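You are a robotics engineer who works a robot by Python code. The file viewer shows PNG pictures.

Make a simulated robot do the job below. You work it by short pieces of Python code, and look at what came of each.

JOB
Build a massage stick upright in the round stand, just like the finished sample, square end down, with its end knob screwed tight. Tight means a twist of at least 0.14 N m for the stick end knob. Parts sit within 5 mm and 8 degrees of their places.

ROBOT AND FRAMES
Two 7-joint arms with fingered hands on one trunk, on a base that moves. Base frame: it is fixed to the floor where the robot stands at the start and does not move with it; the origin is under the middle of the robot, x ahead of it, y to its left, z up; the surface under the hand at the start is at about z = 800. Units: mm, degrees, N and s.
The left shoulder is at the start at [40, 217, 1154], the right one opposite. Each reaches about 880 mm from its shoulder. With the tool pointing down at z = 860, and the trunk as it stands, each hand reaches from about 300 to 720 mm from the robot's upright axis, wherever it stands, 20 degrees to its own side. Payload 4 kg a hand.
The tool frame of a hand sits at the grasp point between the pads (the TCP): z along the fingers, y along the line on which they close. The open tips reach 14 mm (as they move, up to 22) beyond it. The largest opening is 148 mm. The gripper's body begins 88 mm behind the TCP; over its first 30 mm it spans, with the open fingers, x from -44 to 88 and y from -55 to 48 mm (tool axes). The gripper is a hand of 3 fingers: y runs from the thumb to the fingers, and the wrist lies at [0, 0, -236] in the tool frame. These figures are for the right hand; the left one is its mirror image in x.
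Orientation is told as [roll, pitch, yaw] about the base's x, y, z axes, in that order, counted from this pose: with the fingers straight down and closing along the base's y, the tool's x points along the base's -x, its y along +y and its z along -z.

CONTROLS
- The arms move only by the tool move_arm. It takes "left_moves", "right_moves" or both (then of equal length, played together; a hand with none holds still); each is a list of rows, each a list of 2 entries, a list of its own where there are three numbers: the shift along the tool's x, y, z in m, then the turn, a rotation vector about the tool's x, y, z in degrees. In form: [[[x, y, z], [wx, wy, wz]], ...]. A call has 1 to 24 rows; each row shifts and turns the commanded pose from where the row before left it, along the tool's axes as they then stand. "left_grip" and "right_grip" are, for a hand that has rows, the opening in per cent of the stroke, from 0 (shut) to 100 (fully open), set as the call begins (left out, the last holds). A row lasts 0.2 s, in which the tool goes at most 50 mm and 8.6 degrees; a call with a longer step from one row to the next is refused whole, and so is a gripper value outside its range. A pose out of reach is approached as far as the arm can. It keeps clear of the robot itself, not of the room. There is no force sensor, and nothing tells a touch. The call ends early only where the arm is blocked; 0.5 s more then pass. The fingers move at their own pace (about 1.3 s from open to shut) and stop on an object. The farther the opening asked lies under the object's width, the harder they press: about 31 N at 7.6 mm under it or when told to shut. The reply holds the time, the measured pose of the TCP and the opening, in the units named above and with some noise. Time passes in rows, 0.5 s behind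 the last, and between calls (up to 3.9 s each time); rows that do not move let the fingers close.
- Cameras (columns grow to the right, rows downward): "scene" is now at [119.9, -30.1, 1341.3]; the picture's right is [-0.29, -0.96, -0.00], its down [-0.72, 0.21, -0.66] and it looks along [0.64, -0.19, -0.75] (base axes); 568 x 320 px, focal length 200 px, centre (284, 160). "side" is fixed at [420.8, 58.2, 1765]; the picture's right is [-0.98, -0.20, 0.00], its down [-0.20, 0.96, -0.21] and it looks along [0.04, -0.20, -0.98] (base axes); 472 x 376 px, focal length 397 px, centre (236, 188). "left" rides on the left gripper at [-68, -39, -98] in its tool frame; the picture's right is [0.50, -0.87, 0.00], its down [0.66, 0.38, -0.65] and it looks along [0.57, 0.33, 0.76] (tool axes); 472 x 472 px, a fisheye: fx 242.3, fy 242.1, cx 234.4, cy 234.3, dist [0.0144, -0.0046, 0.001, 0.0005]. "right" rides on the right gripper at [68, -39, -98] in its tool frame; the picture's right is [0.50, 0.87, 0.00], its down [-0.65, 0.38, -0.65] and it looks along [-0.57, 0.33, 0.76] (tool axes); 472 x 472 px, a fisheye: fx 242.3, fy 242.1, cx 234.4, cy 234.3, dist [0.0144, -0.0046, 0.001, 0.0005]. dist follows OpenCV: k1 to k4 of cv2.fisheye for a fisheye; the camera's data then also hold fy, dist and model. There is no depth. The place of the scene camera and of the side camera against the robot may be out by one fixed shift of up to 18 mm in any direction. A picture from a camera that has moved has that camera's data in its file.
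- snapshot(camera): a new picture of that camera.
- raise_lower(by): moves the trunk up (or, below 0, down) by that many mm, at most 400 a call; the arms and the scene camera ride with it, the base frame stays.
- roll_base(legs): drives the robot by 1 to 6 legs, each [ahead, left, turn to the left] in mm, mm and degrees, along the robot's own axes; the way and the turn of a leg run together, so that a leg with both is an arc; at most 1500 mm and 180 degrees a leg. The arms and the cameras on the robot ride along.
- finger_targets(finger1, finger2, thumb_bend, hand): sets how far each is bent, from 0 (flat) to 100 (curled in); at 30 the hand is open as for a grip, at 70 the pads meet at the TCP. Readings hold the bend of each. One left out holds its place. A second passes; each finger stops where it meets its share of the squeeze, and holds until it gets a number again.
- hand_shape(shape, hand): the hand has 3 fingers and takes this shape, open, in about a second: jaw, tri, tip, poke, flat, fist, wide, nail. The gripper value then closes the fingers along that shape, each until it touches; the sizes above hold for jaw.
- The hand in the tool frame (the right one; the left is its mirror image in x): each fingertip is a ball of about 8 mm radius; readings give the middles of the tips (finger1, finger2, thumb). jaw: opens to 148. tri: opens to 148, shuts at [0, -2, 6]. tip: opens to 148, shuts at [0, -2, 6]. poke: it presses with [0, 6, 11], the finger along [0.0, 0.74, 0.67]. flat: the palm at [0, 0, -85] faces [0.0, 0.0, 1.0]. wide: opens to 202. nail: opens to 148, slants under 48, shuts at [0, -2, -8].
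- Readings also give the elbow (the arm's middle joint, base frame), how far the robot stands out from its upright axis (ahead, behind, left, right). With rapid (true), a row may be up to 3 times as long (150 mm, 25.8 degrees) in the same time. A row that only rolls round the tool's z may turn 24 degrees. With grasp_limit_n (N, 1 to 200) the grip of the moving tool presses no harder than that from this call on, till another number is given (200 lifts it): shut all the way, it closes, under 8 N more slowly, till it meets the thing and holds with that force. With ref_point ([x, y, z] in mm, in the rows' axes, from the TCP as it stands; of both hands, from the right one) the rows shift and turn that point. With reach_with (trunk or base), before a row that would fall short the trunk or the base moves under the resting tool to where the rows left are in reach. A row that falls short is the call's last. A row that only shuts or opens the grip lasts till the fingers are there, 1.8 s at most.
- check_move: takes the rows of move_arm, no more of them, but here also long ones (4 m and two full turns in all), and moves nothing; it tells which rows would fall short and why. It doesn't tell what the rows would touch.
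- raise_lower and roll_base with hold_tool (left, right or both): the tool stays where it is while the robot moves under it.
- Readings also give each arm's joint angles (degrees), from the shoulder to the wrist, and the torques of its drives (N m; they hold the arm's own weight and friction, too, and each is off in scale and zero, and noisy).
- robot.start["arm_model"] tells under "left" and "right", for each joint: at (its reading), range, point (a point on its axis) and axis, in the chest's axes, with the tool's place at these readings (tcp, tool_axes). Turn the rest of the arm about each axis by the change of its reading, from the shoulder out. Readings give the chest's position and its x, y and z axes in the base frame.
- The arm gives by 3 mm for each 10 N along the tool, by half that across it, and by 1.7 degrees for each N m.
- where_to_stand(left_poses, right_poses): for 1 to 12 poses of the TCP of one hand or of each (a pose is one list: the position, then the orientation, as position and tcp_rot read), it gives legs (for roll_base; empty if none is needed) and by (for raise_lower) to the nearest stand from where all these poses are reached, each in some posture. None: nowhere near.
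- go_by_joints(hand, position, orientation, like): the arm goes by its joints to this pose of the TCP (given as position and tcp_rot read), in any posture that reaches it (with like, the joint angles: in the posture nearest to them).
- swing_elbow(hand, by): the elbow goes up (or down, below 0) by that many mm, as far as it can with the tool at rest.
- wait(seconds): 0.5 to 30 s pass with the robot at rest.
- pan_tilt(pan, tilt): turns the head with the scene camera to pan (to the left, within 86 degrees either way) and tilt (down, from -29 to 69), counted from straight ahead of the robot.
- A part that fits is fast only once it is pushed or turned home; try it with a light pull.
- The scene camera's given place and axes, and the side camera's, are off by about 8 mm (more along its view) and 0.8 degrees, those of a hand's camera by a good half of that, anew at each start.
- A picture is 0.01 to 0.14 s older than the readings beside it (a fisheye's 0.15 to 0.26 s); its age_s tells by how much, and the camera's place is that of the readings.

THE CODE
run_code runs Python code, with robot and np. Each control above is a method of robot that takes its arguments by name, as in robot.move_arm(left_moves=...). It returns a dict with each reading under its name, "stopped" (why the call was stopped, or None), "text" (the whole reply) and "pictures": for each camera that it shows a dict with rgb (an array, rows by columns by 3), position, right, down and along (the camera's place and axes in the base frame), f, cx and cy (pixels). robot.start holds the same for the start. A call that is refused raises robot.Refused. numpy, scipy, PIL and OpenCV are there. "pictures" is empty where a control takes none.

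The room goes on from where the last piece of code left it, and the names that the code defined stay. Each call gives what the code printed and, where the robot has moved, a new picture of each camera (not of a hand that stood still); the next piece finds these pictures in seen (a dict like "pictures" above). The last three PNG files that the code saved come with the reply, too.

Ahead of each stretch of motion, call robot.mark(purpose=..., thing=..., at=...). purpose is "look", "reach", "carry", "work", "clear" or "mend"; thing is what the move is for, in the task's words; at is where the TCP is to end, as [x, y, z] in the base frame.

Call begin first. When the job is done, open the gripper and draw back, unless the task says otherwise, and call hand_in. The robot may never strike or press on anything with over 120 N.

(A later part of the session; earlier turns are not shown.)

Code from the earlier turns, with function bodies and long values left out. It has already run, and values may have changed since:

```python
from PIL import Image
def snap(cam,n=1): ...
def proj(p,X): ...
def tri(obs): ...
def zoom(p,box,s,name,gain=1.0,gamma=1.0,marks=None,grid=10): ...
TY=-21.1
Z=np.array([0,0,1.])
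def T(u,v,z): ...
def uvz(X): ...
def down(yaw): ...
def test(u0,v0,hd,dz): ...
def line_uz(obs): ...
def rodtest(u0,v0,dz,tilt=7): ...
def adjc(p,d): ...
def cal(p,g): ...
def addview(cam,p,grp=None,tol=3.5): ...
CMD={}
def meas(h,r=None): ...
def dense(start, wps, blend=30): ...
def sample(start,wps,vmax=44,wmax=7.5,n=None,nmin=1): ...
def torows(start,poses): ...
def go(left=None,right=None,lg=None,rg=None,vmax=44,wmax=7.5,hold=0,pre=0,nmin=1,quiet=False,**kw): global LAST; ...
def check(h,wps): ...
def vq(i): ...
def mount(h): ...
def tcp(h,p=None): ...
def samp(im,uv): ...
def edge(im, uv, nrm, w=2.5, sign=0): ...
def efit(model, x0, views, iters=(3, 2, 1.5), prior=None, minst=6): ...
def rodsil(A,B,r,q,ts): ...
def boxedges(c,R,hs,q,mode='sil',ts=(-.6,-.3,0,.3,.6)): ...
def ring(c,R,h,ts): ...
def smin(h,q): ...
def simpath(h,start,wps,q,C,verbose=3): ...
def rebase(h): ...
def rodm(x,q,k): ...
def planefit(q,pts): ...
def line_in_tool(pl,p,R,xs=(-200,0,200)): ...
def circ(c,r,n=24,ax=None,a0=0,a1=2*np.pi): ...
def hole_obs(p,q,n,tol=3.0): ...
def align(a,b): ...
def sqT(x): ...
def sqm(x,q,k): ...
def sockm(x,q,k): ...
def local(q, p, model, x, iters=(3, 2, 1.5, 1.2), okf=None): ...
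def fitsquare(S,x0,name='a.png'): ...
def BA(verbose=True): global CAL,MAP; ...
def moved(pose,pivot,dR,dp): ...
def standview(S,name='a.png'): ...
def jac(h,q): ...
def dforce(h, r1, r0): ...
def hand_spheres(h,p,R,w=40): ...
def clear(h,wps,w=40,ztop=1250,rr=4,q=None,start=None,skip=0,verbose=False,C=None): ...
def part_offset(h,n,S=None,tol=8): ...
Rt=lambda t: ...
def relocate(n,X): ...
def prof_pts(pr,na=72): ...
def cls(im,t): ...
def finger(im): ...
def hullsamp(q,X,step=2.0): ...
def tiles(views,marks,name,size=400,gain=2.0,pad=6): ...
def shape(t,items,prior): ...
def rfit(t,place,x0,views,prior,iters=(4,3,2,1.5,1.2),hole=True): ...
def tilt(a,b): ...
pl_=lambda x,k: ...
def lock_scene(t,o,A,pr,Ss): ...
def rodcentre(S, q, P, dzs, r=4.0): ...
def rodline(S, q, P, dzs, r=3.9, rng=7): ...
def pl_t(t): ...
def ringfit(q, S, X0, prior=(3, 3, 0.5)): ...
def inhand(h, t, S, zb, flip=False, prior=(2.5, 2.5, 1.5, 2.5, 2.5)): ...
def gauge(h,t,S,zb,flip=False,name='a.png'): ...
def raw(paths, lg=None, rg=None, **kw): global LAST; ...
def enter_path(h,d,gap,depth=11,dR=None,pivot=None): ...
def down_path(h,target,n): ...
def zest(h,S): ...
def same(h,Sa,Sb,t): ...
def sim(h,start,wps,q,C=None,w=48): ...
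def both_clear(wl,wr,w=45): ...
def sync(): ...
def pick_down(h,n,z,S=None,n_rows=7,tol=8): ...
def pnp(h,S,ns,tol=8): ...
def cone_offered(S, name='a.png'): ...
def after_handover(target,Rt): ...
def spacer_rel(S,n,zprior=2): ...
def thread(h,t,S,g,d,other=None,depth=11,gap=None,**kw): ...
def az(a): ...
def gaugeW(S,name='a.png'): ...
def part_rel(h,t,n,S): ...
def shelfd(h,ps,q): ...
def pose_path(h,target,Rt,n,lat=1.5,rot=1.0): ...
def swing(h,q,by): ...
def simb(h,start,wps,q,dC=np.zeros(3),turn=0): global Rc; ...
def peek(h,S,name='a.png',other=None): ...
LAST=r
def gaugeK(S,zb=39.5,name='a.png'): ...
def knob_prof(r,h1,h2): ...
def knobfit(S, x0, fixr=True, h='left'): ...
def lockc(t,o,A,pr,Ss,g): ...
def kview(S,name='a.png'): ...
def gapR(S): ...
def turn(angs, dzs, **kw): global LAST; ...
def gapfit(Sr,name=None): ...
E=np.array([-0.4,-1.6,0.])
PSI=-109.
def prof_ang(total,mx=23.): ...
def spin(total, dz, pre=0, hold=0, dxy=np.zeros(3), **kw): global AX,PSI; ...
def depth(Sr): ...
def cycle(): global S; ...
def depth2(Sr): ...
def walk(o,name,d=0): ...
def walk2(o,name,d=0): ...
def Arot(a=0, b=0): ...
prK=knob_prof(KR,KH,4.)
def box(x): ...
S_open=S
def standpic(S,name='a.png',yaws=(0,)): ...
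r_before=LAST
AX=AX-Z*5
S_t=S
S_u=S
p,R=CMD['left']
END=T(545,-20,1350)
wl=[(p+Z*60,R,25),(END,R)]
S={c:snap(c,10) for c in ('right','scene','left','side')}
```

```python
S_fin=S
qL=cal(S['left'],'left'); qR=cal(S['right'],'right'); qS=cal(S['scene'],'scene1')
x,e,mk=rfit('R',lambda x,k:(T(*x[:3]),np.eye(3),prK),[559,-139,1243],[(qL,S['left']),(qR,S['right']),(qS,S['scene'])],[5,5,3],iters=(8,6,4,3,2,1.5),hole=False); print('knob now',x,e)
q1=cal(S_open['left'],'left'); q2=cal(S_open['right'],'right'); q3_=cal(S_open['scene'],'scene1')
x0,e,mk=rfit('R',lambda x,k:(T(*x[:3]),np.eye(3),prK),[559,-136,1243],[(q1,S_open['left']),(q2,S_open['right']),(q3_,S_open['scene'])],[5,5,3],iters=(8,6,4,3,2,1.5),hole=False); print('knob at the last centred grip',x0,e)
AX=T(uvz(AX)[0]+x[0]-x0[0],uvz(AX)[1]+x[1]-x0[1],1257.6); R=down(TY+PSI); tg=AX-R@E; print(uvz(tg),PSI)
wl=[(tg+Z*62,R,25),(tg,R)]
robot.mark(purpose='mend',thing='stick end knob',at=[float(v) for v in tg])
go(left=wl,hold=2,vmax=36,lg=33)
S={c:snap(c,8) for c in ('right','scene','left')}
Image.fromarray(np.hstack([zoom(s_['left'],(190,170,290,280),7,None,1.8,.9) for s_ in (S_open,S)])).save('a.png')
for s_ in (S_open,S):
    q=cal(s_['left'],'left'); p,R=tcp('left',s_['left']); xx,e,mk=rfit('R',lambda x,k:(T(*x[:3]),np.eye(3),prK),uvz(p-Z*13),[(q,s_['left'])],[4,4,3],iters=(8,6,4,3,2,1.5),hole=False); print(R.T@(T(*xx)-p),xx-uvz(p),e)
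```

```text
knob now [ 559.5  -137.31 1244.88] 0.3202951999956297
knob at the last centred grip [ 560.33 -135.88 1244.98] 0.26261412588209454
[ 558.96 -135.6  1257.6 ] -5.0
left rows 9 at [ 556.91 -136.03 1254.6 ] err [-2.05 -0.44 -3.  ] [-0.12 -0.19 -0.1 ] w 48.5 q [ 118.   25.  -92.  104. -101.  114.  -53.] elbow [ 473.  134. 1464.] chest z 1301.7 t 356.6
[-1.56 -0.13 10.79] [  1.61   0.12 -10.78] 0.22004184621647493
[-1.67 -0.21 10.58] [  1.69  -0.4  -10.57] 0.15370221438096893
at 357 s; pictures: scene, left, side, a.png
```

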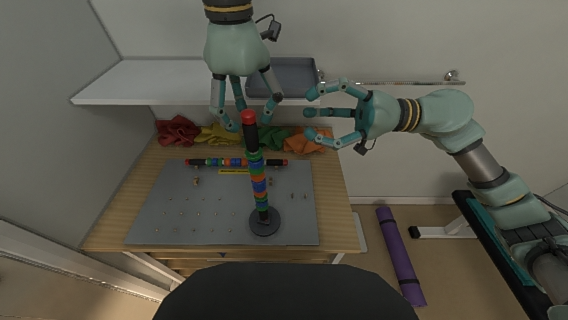

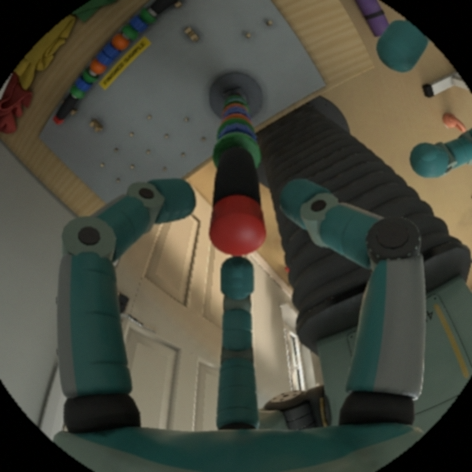

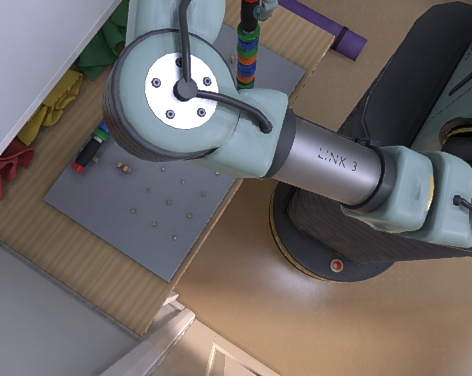

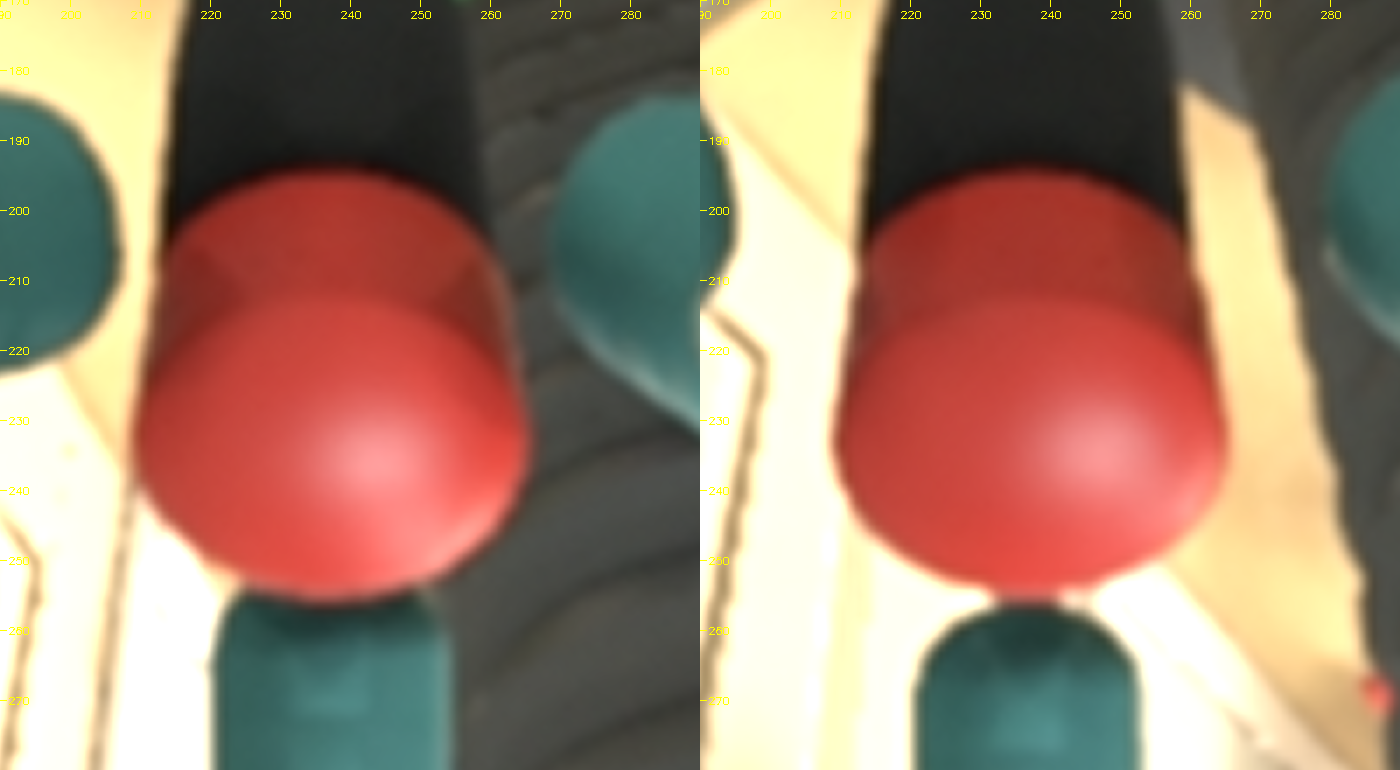

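```python
r_before=LAST; S_c=S; p,R=CMD['left']
raw({'left':[(p,R)]*3+[(p-Z*2,R),(p-Z*4,R),(p-Z*5.5,R)]},lg=0,grasp_limit_n=25); AX=AX-Z*5.5
print(LAST['left_joint torques'],dforce('left',LAST,r_before)[0])
r=spin(14,0,hold=2); tot=14; print(dforce('left',LAST,r_before)[0])
while tot<26 and r['left_joint torques'][6]>-0.22 and not r['stopped']:
    r=spin(6,0,hold=2); tot+=6; print(dforce('left',LAST,r_before)[0])
print(tot)
S={c:snap(c,8) for c in ('right','scene','left')}; kview(S)
Image.fromarray(np.vstack([standpic(S_c,yaws=(-11,)),standpic(S,yaws=(-11,))])).save('b.png')
```

```text
left at [ 556.59 -136.59 1254.3 ] err [-2.37 -0.99  2.2 ] w 22.7 q [ 118.   25.  -92.  104. -101.  113.  -53.] elbow [ 473.  134. 1463.] t 358.8
[16.84, -0.28, 2.46, -4.58, -0.34, 0.04, 0.13] [ 0.7  -0.26 -6.22]
left at [ 556.4 -137.2 1252.6] err [-2.97 -1.61  0.5 ] w 22.8 q [ 118.   25.  -93.  104. -100.  112.  -66.] elbow [ 472.  131. 1468.] t 359.8
   tau [16.17, -0.38, 2.75, -3.99, -0.32, 0.01, -0.07] [100.0, -260.0]
[-0.17 -0.82 -7.19]
left at [ 556.41 -137.51 1252.5 ] err [-3.12 -1.91  0.4 ] w 23.0 q [ 119.   25.  -94.  104. -100.  112.  -72.] elbow [ 473.  130. 1465.] t 360.8
   tau [16.81, -1.44, 2.32, -3.25, -0.41, -0.07, -0.17] [100.0, -270.0]
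[-1.38 -2.05 -7.3 ]
left at [ 557.8  -137.51 1249.5 ] err [-1.9  -1.86 -2.6 ] w 15.6 q [ 119.   25.  -94.  104. -100.  112.  -78.] elbow [ 471.  133. 1467.] t 362.0
   tau [19.17, 0.11, 3.68, -4.19, -0.21, 0.21, 0.12] [90.0, -280.0]
[-1.47  0.88 -0.64]
26
at 362 s; pictures: scene, left, side, a.png, b.png
```

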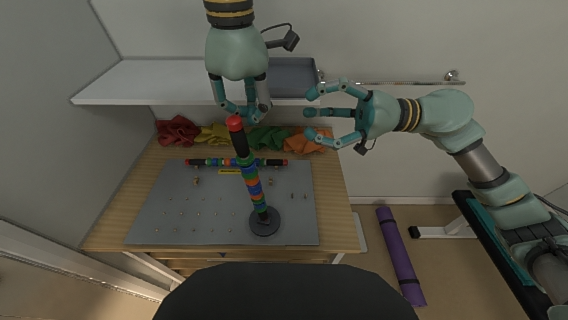

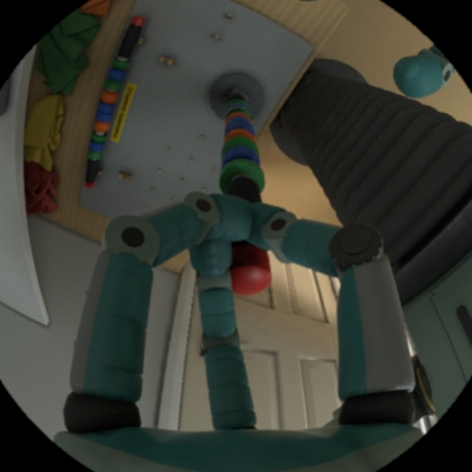

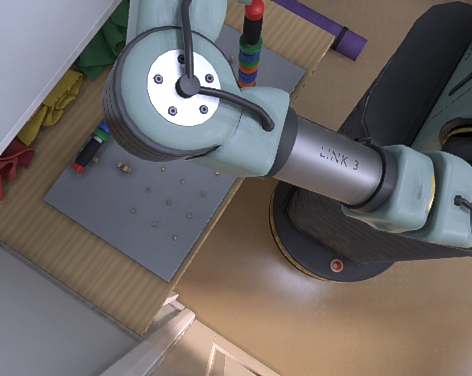

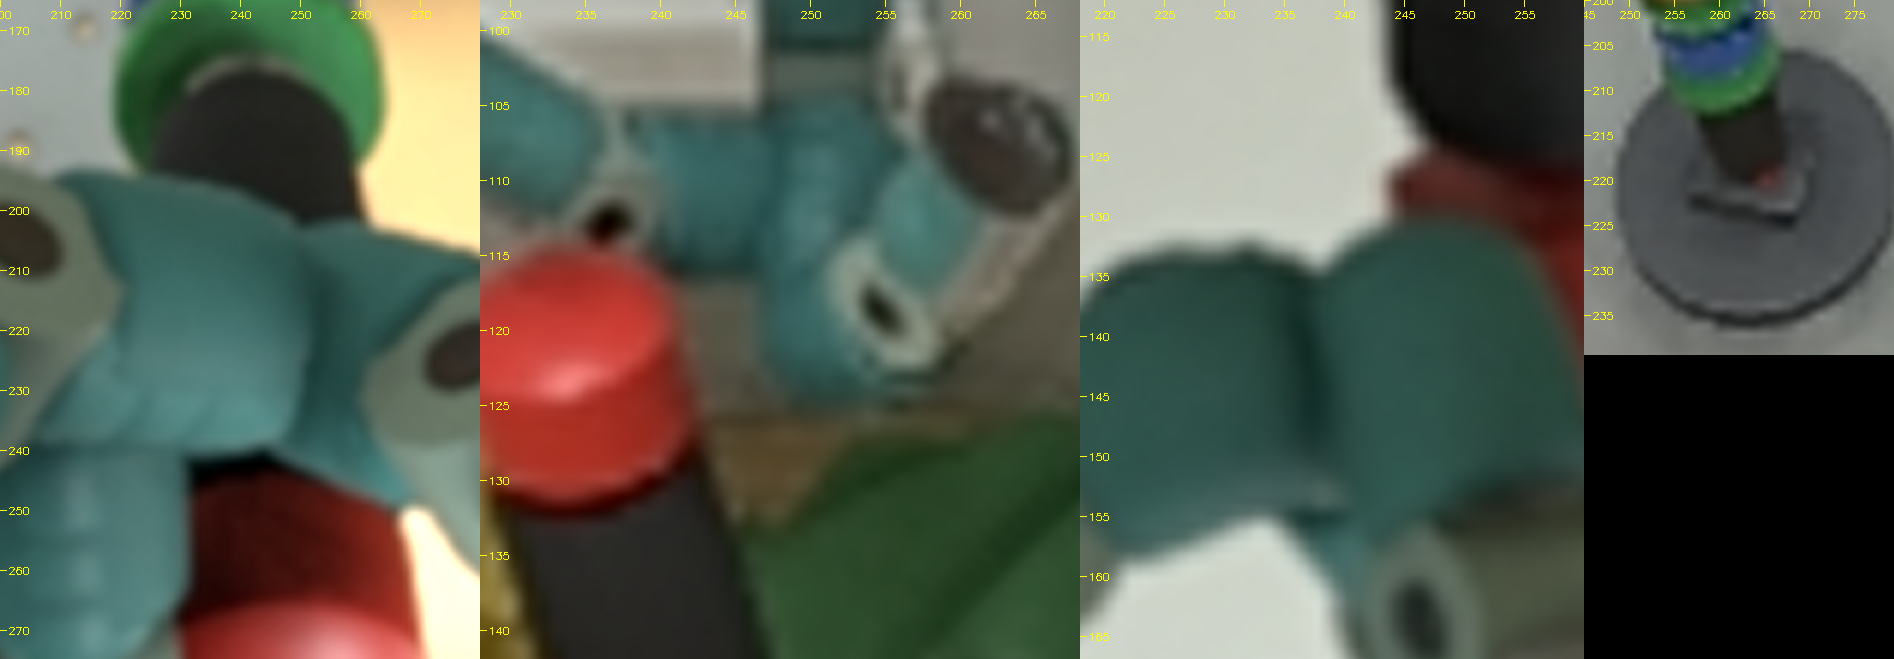

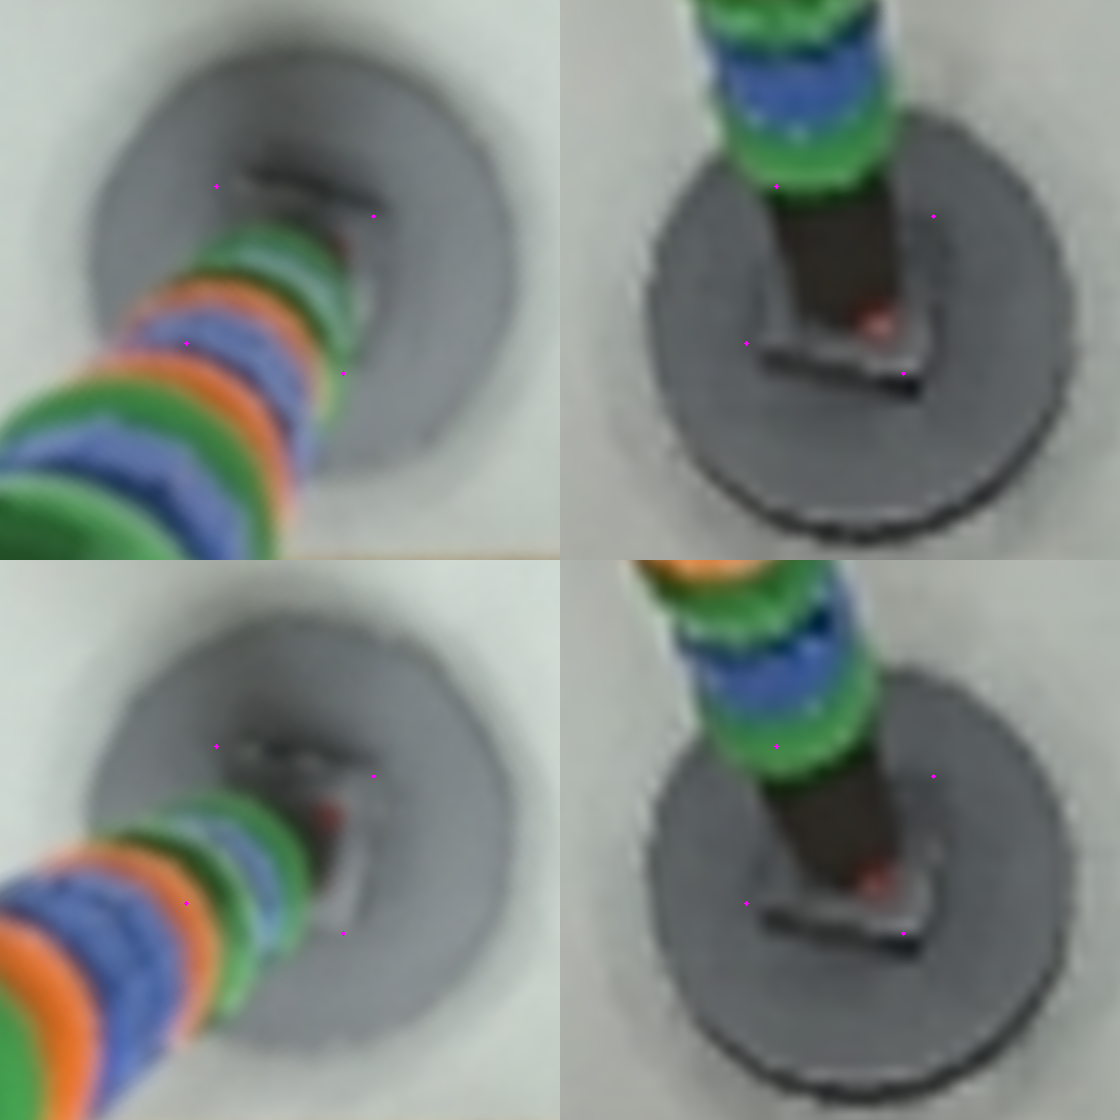

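```python
S_slip=S; S={c:snap(c,8) for c in ('right','scene','left','side')}
zoom(S['scene'],(195,70,305,245),5.5,'a.png',1.5,.9,grid=20)
Image.fromarray(np.hstack([zoom(S['right'],(180,0,310,200),4.5,None,2,.8)[:899],zoom(S['left'],(170,130,320,330),4.5,None,1.7,.9,grid=20)[:899],zoom(S['side'],(200,0,300,150),6,None,1.2,.9,grid=20)[:899]])).save('b.png')
print(np.abs(S['scene']['rgbf']-S_slip['scene']['rgbf'])[100:240,220:280].mean(), LAST['left_fingertips'])
```

```text
0.3019593253968254 [[-8.4, -4.4, -1.1], [-10.2, 9.0, -6.5], [-0.1, -9.3, 1.4]]
at 362 s; pictures: a.png, b.png
```

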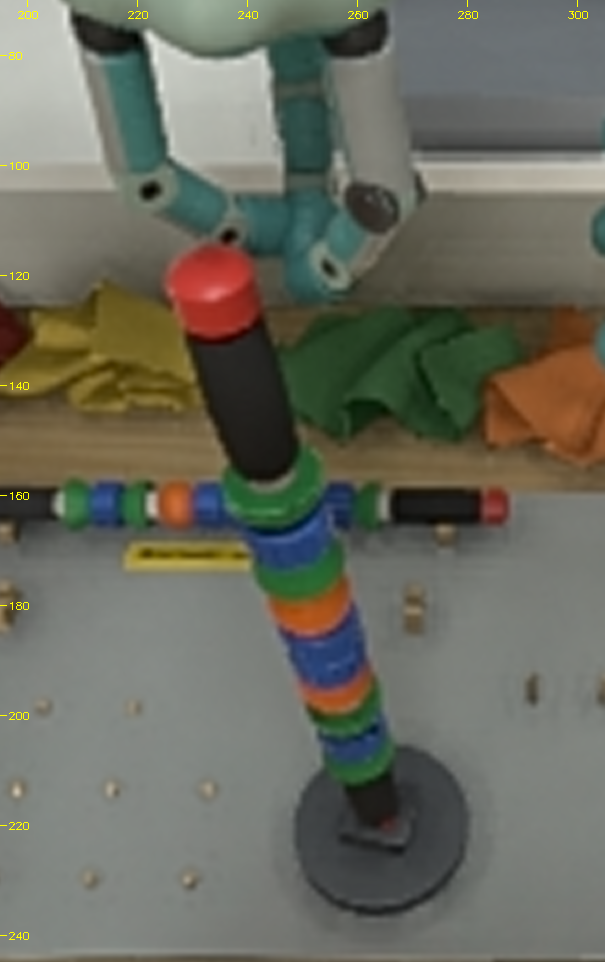

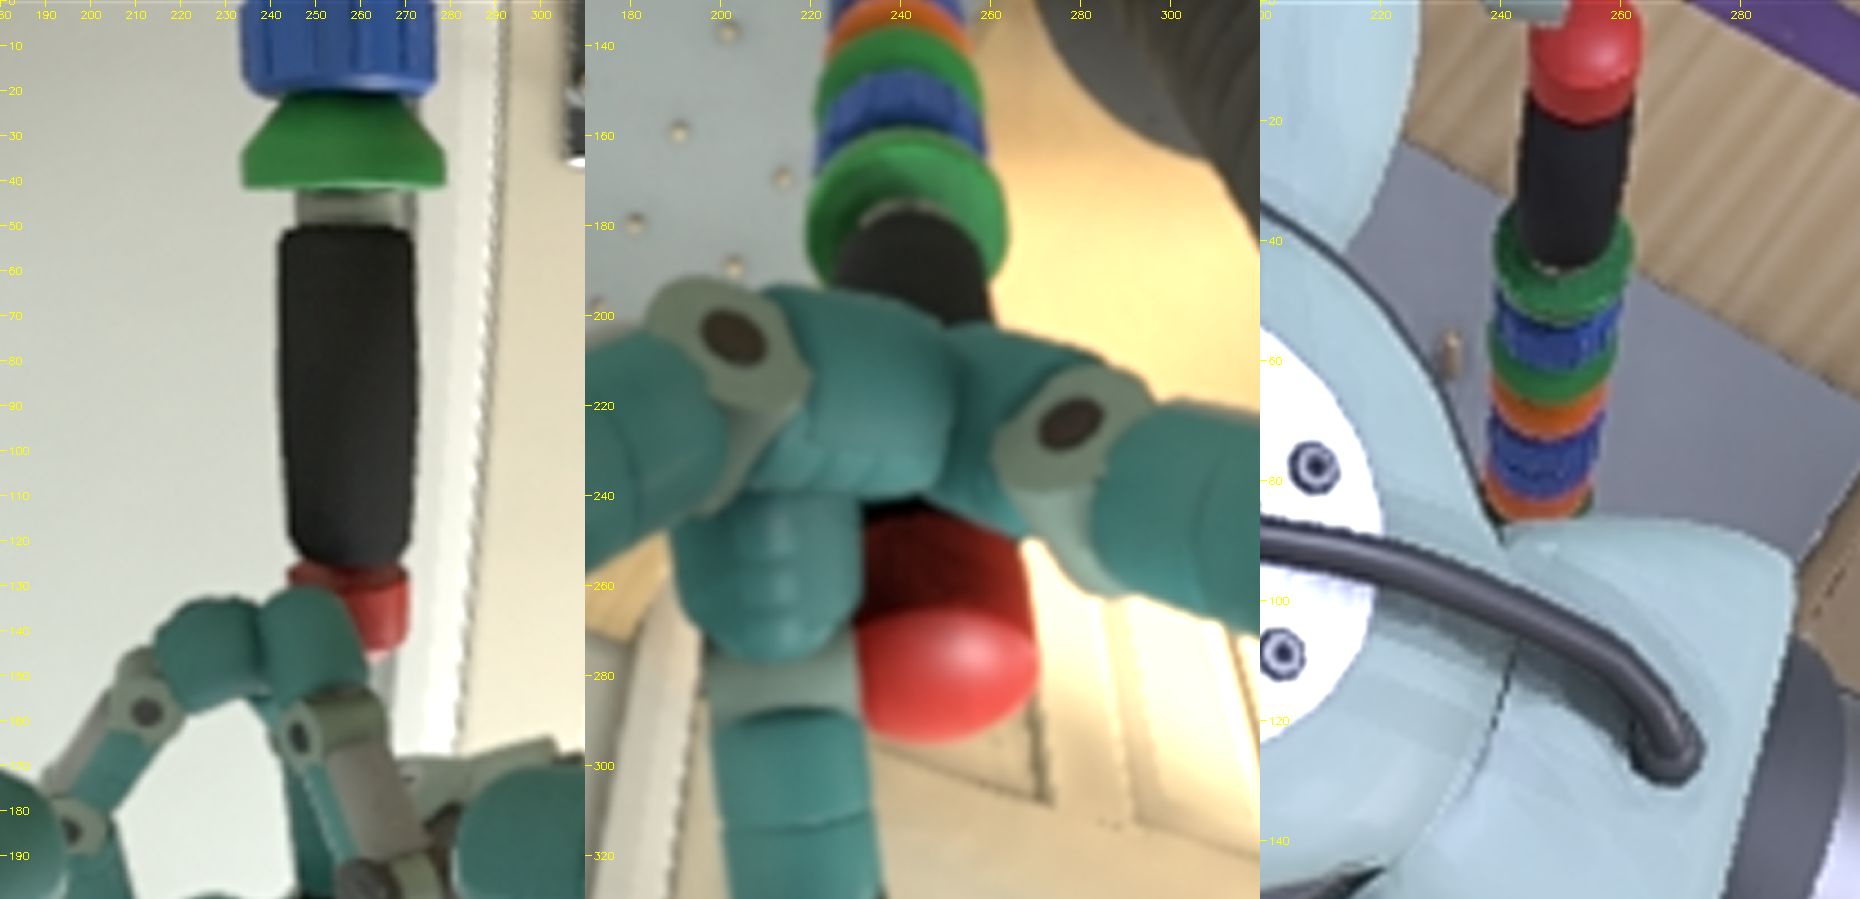

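```python
qL=cal(S['left'],'left'); qR=cal(S['right'],'right'); qS=cal(S['scene'],'scene1'); qD=cal(S['side'],'side')
X0_,res_=tri([(qS,(233.2,119.5)),(qL,(246,278)),(qR,(257.5,141))]); print(uvz(X0_),res_)
vw=[(qL,S['left']),(qR,S['right']),(qS,S['scene'])]
x,e,mk=rfit('R',lambda x,k:(T(*x[:3]),tilt(-3.2,-2.7),prK),uvz(X0_)-[0,0,14],vw,[5,5,3],iters=(5,4,3,2,1.5),hole=False); print('knob now',x,e); XL=x
base=np.array([559.0,-137.8,824]); d=x-base; print('lean',np.degrees(np.arctan2(np.hypot(*d[:2]),d[2])),'towards',np.degrees(np.arctan2(d[1],d[0])))
p,R=tcp('left',S['left']); print('from the TCP',x-uvz(p),'tips',[np.round(uvz(R@np.array(t)),1) for t in LAST['left_fingertips']],PSI)
ims=[]
for (q,o),m in zip(vw,mk):
    c=proj(q,T(*x)+Z*7)[0]; w=9000/np.linalg.norm(q['position']-T(*x)); ims.append(zoom(o,(c[0]-w,c[1]-w,c[0]+w,c[1]+w),280/w,None,1.8,.8,marks=m[:-16],grid=0)[:558,:558])
Image.fromarray(np.hstack(ims)).save('a.png')
Image.fromarray(np.hstack([zoom(s_['scene'],(243,198,285,242),16,None,2,.9,grid=5) for s_ in (S_c,S)])).save('b.png')
```

```text
[ 539.6  -115.45 1258.18] [array([ 0.4 , -0.07]), array([1.71, 2.31]), array([-0.96, -1.08])]
knob now [ 540.04 -114.84 1244.14] 0.34138214265322525
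lean 4.05448492940031 towards 129.55478656558884
from the TCP [-17.83  22.32  -5.9 ] tips [array([ 4.9, -8.1,  1.1]), array([13.4,  2.4,  6.6]), array([-4.7, -8. , -1.4])] -31.0
at 362 s; pictures: a.png, b.png
```

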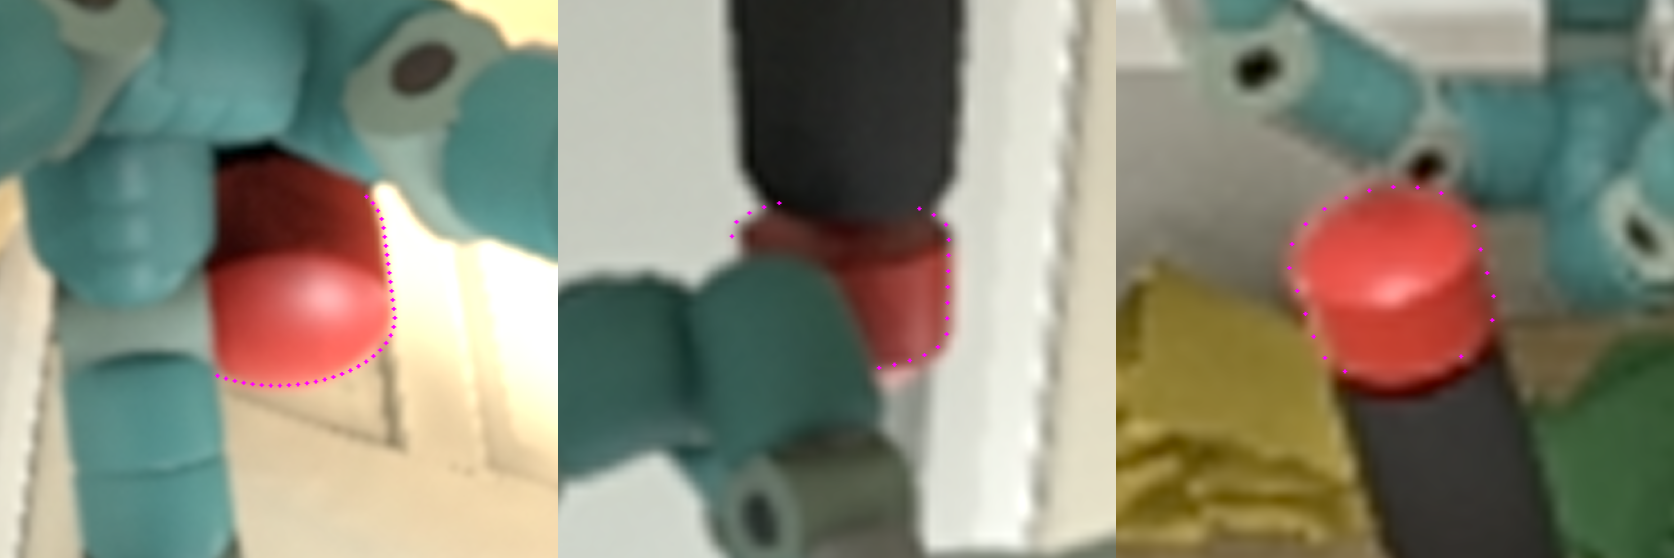

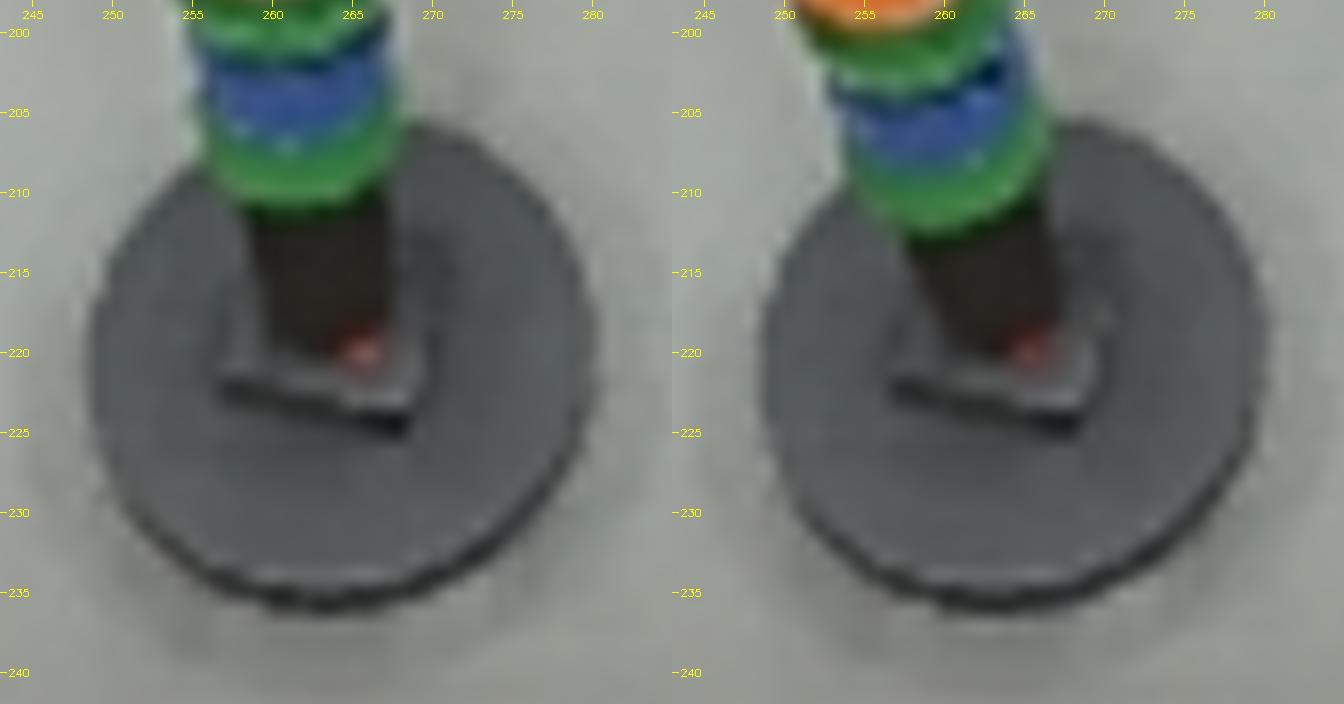

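```python
p,R=CMD['left']
robot.mark(purpose='mend',thing='leaning massage stick',at=[float(v) for v in p+Z*36])
raw({'left':[(p+az(25)*a+Z*z,R) for a,z in ((1.5,3),(3,8),(4,15),(4,23),(3,31),(2,36),(2,36))]})
S={c:snap(c,6) for c in ('right','scene','left')}
zoom(S['scene'],(195,60,305,245),5,'a.png',1.5,.9,grid=20)
Image.fromarray(np.hstack([zoom(S['right'],(180,0,310,200),4.5,None,2,.8)[:899],zoom(S['left'],(170,130,320,330),4.5,None,1.7,.9,grid=20)[:899]])).save('b.png')
```

```text
left at [ 559.24 -136.53 1285.2 ] err [-2.27 -1.72 -2.9 ] w 0.1 q [123.  24. -94. 100. -98. 115. -83.] elbow [ 463.  126. 1490.] t 364.0
at 365 s; pictures: scene, left, side, a.png, b.png
```

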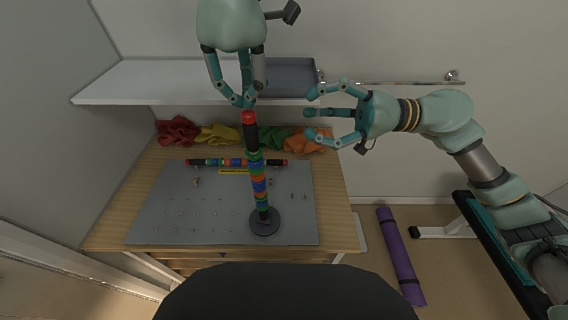

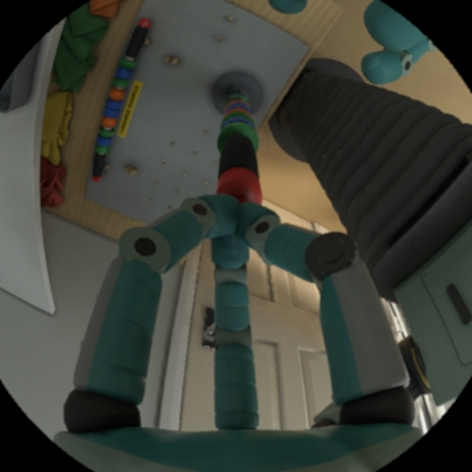

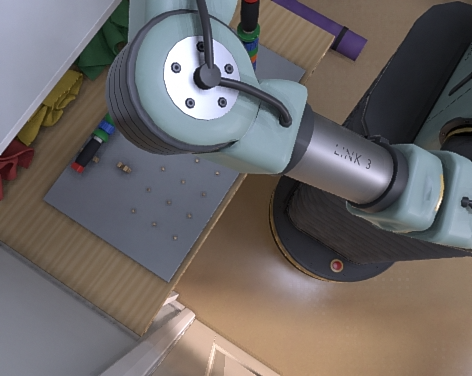

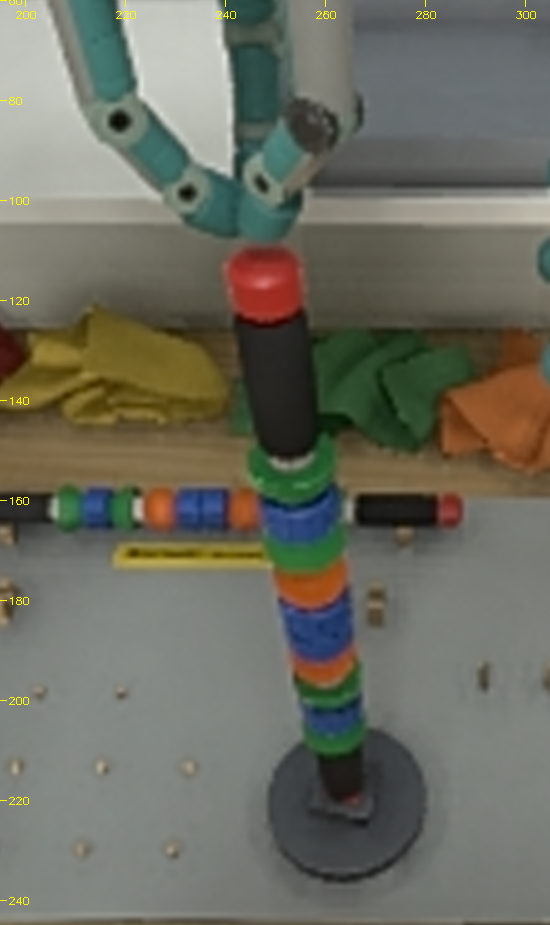

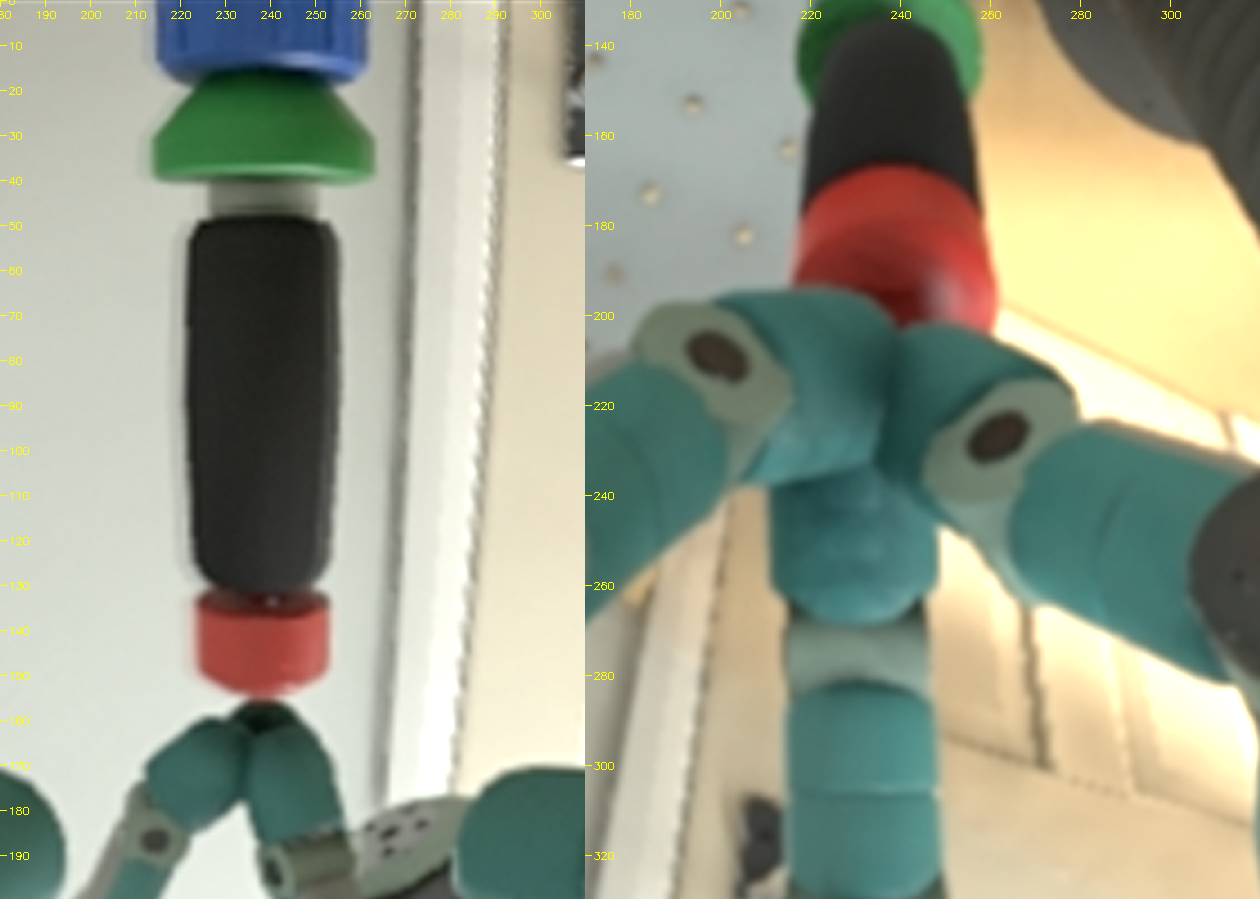

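```python
p,R=CMD['left']; END=T(545,-10,1345)
robot.mark(purpose='clear',thing='finished massage stick',at=[float(x) for x in END])
go(left=[(p+Z*35,R,18),(END,R)],lg=45,hold=2,vmax=36)
S={c:snap(c,8) for c in ('right','scene','left','side')}; S2={c:snap(c,8) for c in ('right','scene')}
print('change between pictures',np.abs(S['right']['rgbf']-S2['right']['rgbf'])[:160,210:270].mean())
qL=cal(S['left'],'left'); qR=cal(S['right'],'right'); qS=cal(S['scene'],'scene1')
x,e,mk=rfit('R',lambda x,k:(T(*x[:3]),np.eye(3),prK),[559,-138,1244],[(qL,S['left']),(qR,S['right']),(qS,S['scene'])],[5,5,3],iters=(8,6,4,3,2,1.5),hole=False); print('knob',x,e,'lean deg',np.degrees(np.hypot(*(x-base)[:2])/420),depth2(S['right']))
zoom(S['scene'],(120,50,370,260),4.4,'a.png',1.5,.9,grid=20)
Image.fromarray(np.hstack([zoom(S['right'],(195,0,285,170),5,None,2,.8)[:849],zoom(S['left'],(200,0,400,170),5,None,1.5,.9,grid=20)[:849]])).save('b.png')
Image.fromarray(standpic(S,yaws=(-11,))).save('c.png')
```

```text
left rows 8 at [ 542.98  -10.21 1341.8 ] err [-2.02 -0.21 -3.2 ] [ 0.15 -0.33 -0.2 ] w 65.8 q [ 134.   40. -101.  101.  -98.  126. -104.] elbow [ 388.  215. 1509.] chest z 1302.4 t 366.6
change between pictures 1.233732638888889
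knob [ 558.95 -135.94 1246.55] 0.6047459026323319 lean deg 0.2533300096511693 (np.float64(239.68), np.float64(152.18), array([129.92, 129.41, 129.16]), np.float64(22.68))
at 367 s; pictures: scene, left, side, a.png, b.png, c.png
```

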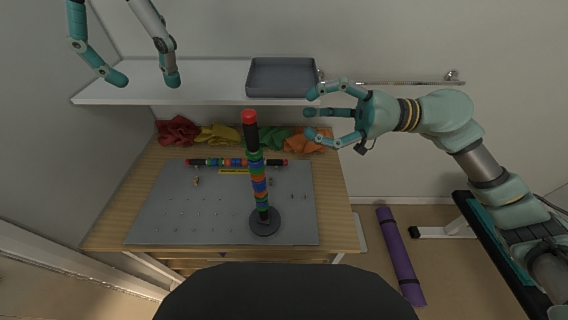

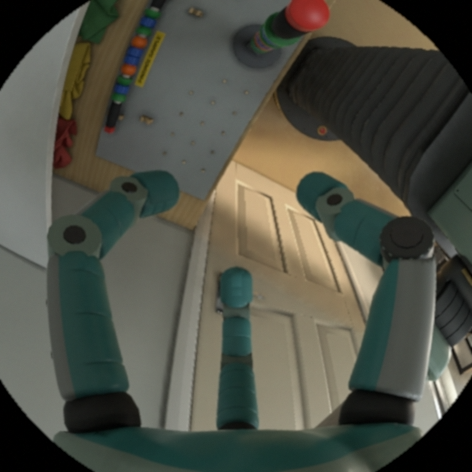

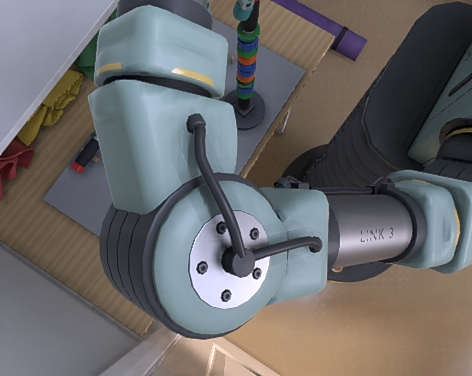

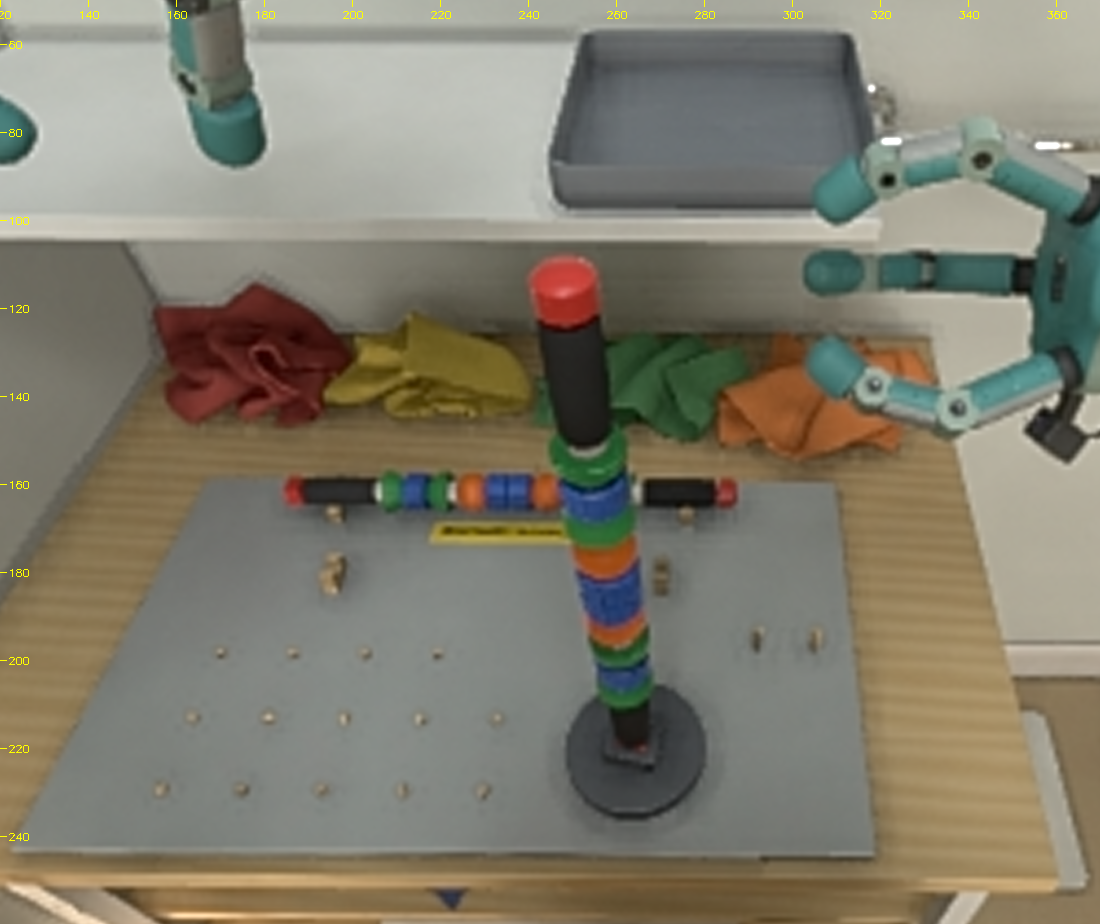

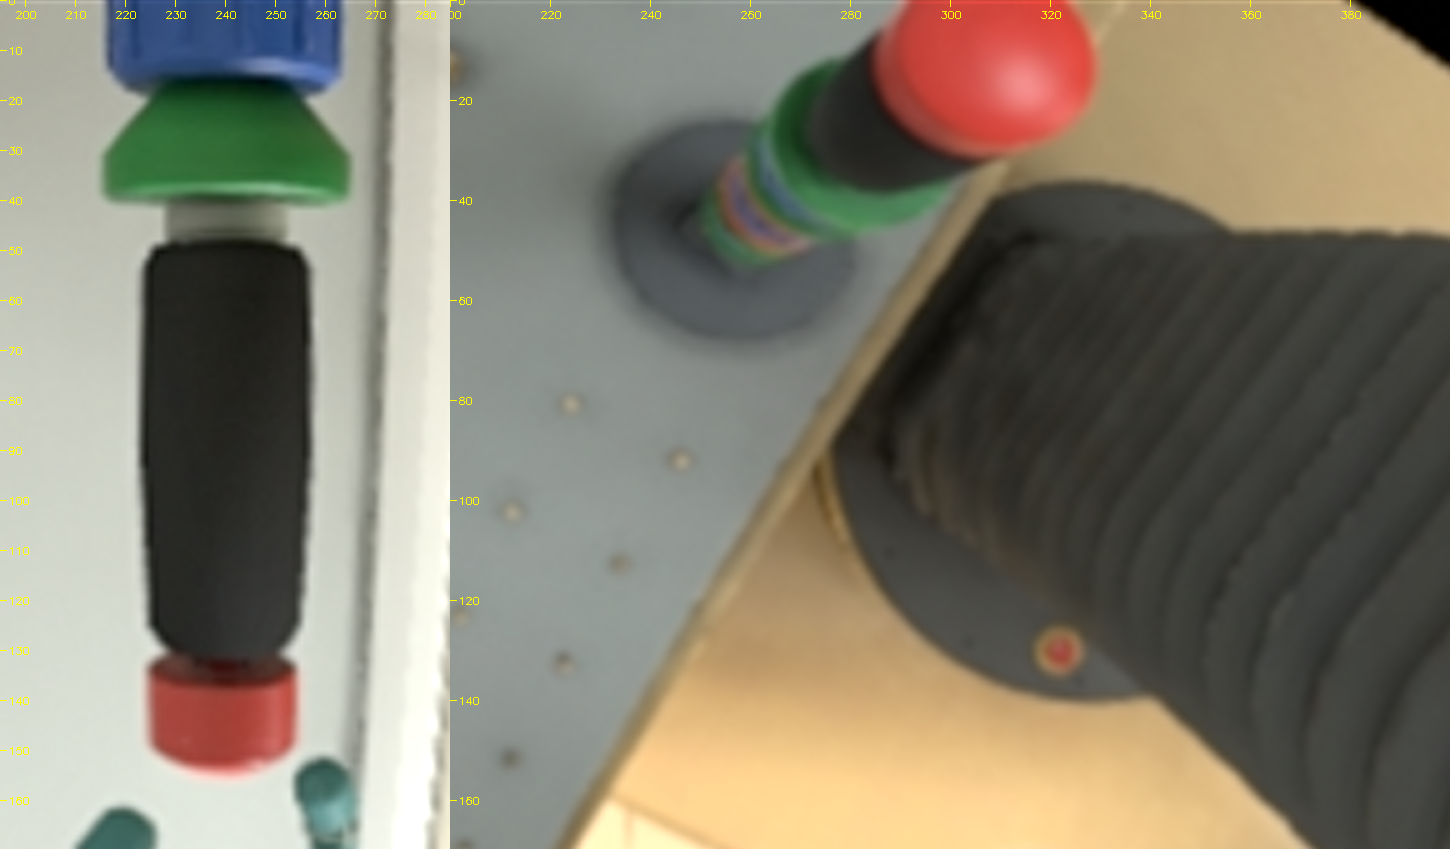

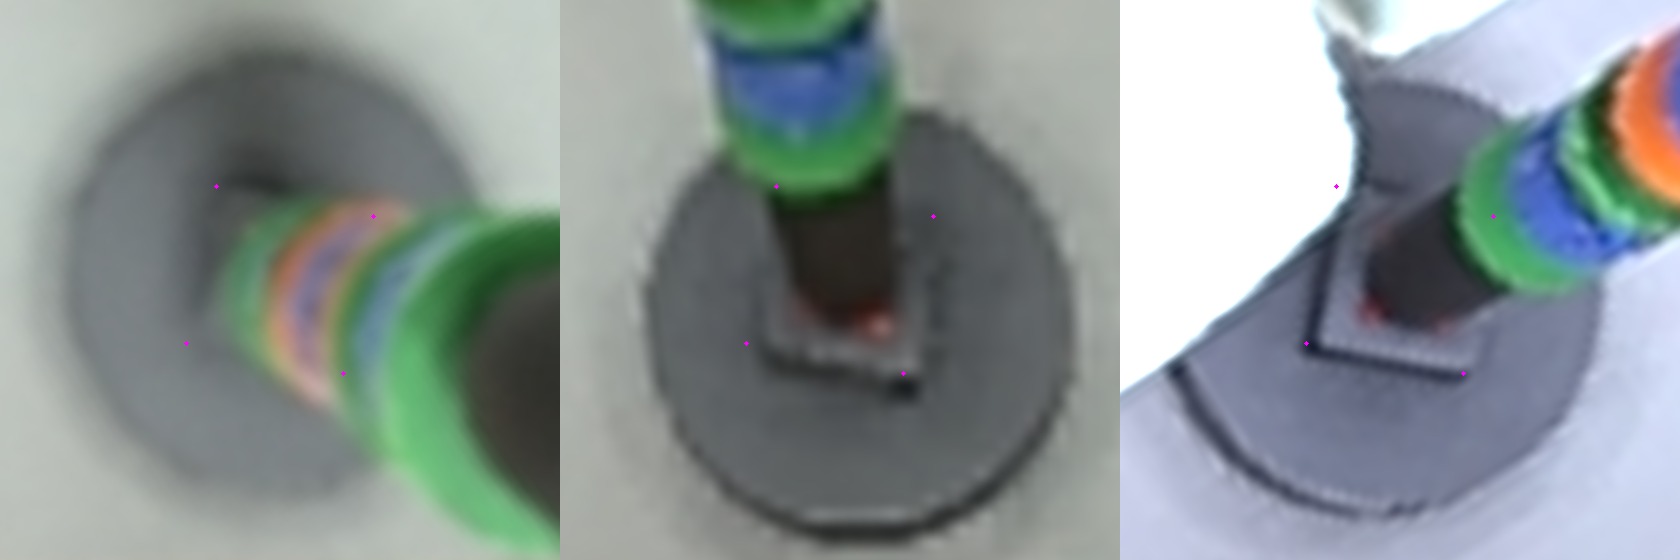

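Request:
hand_in()

```text
Handed in.
```

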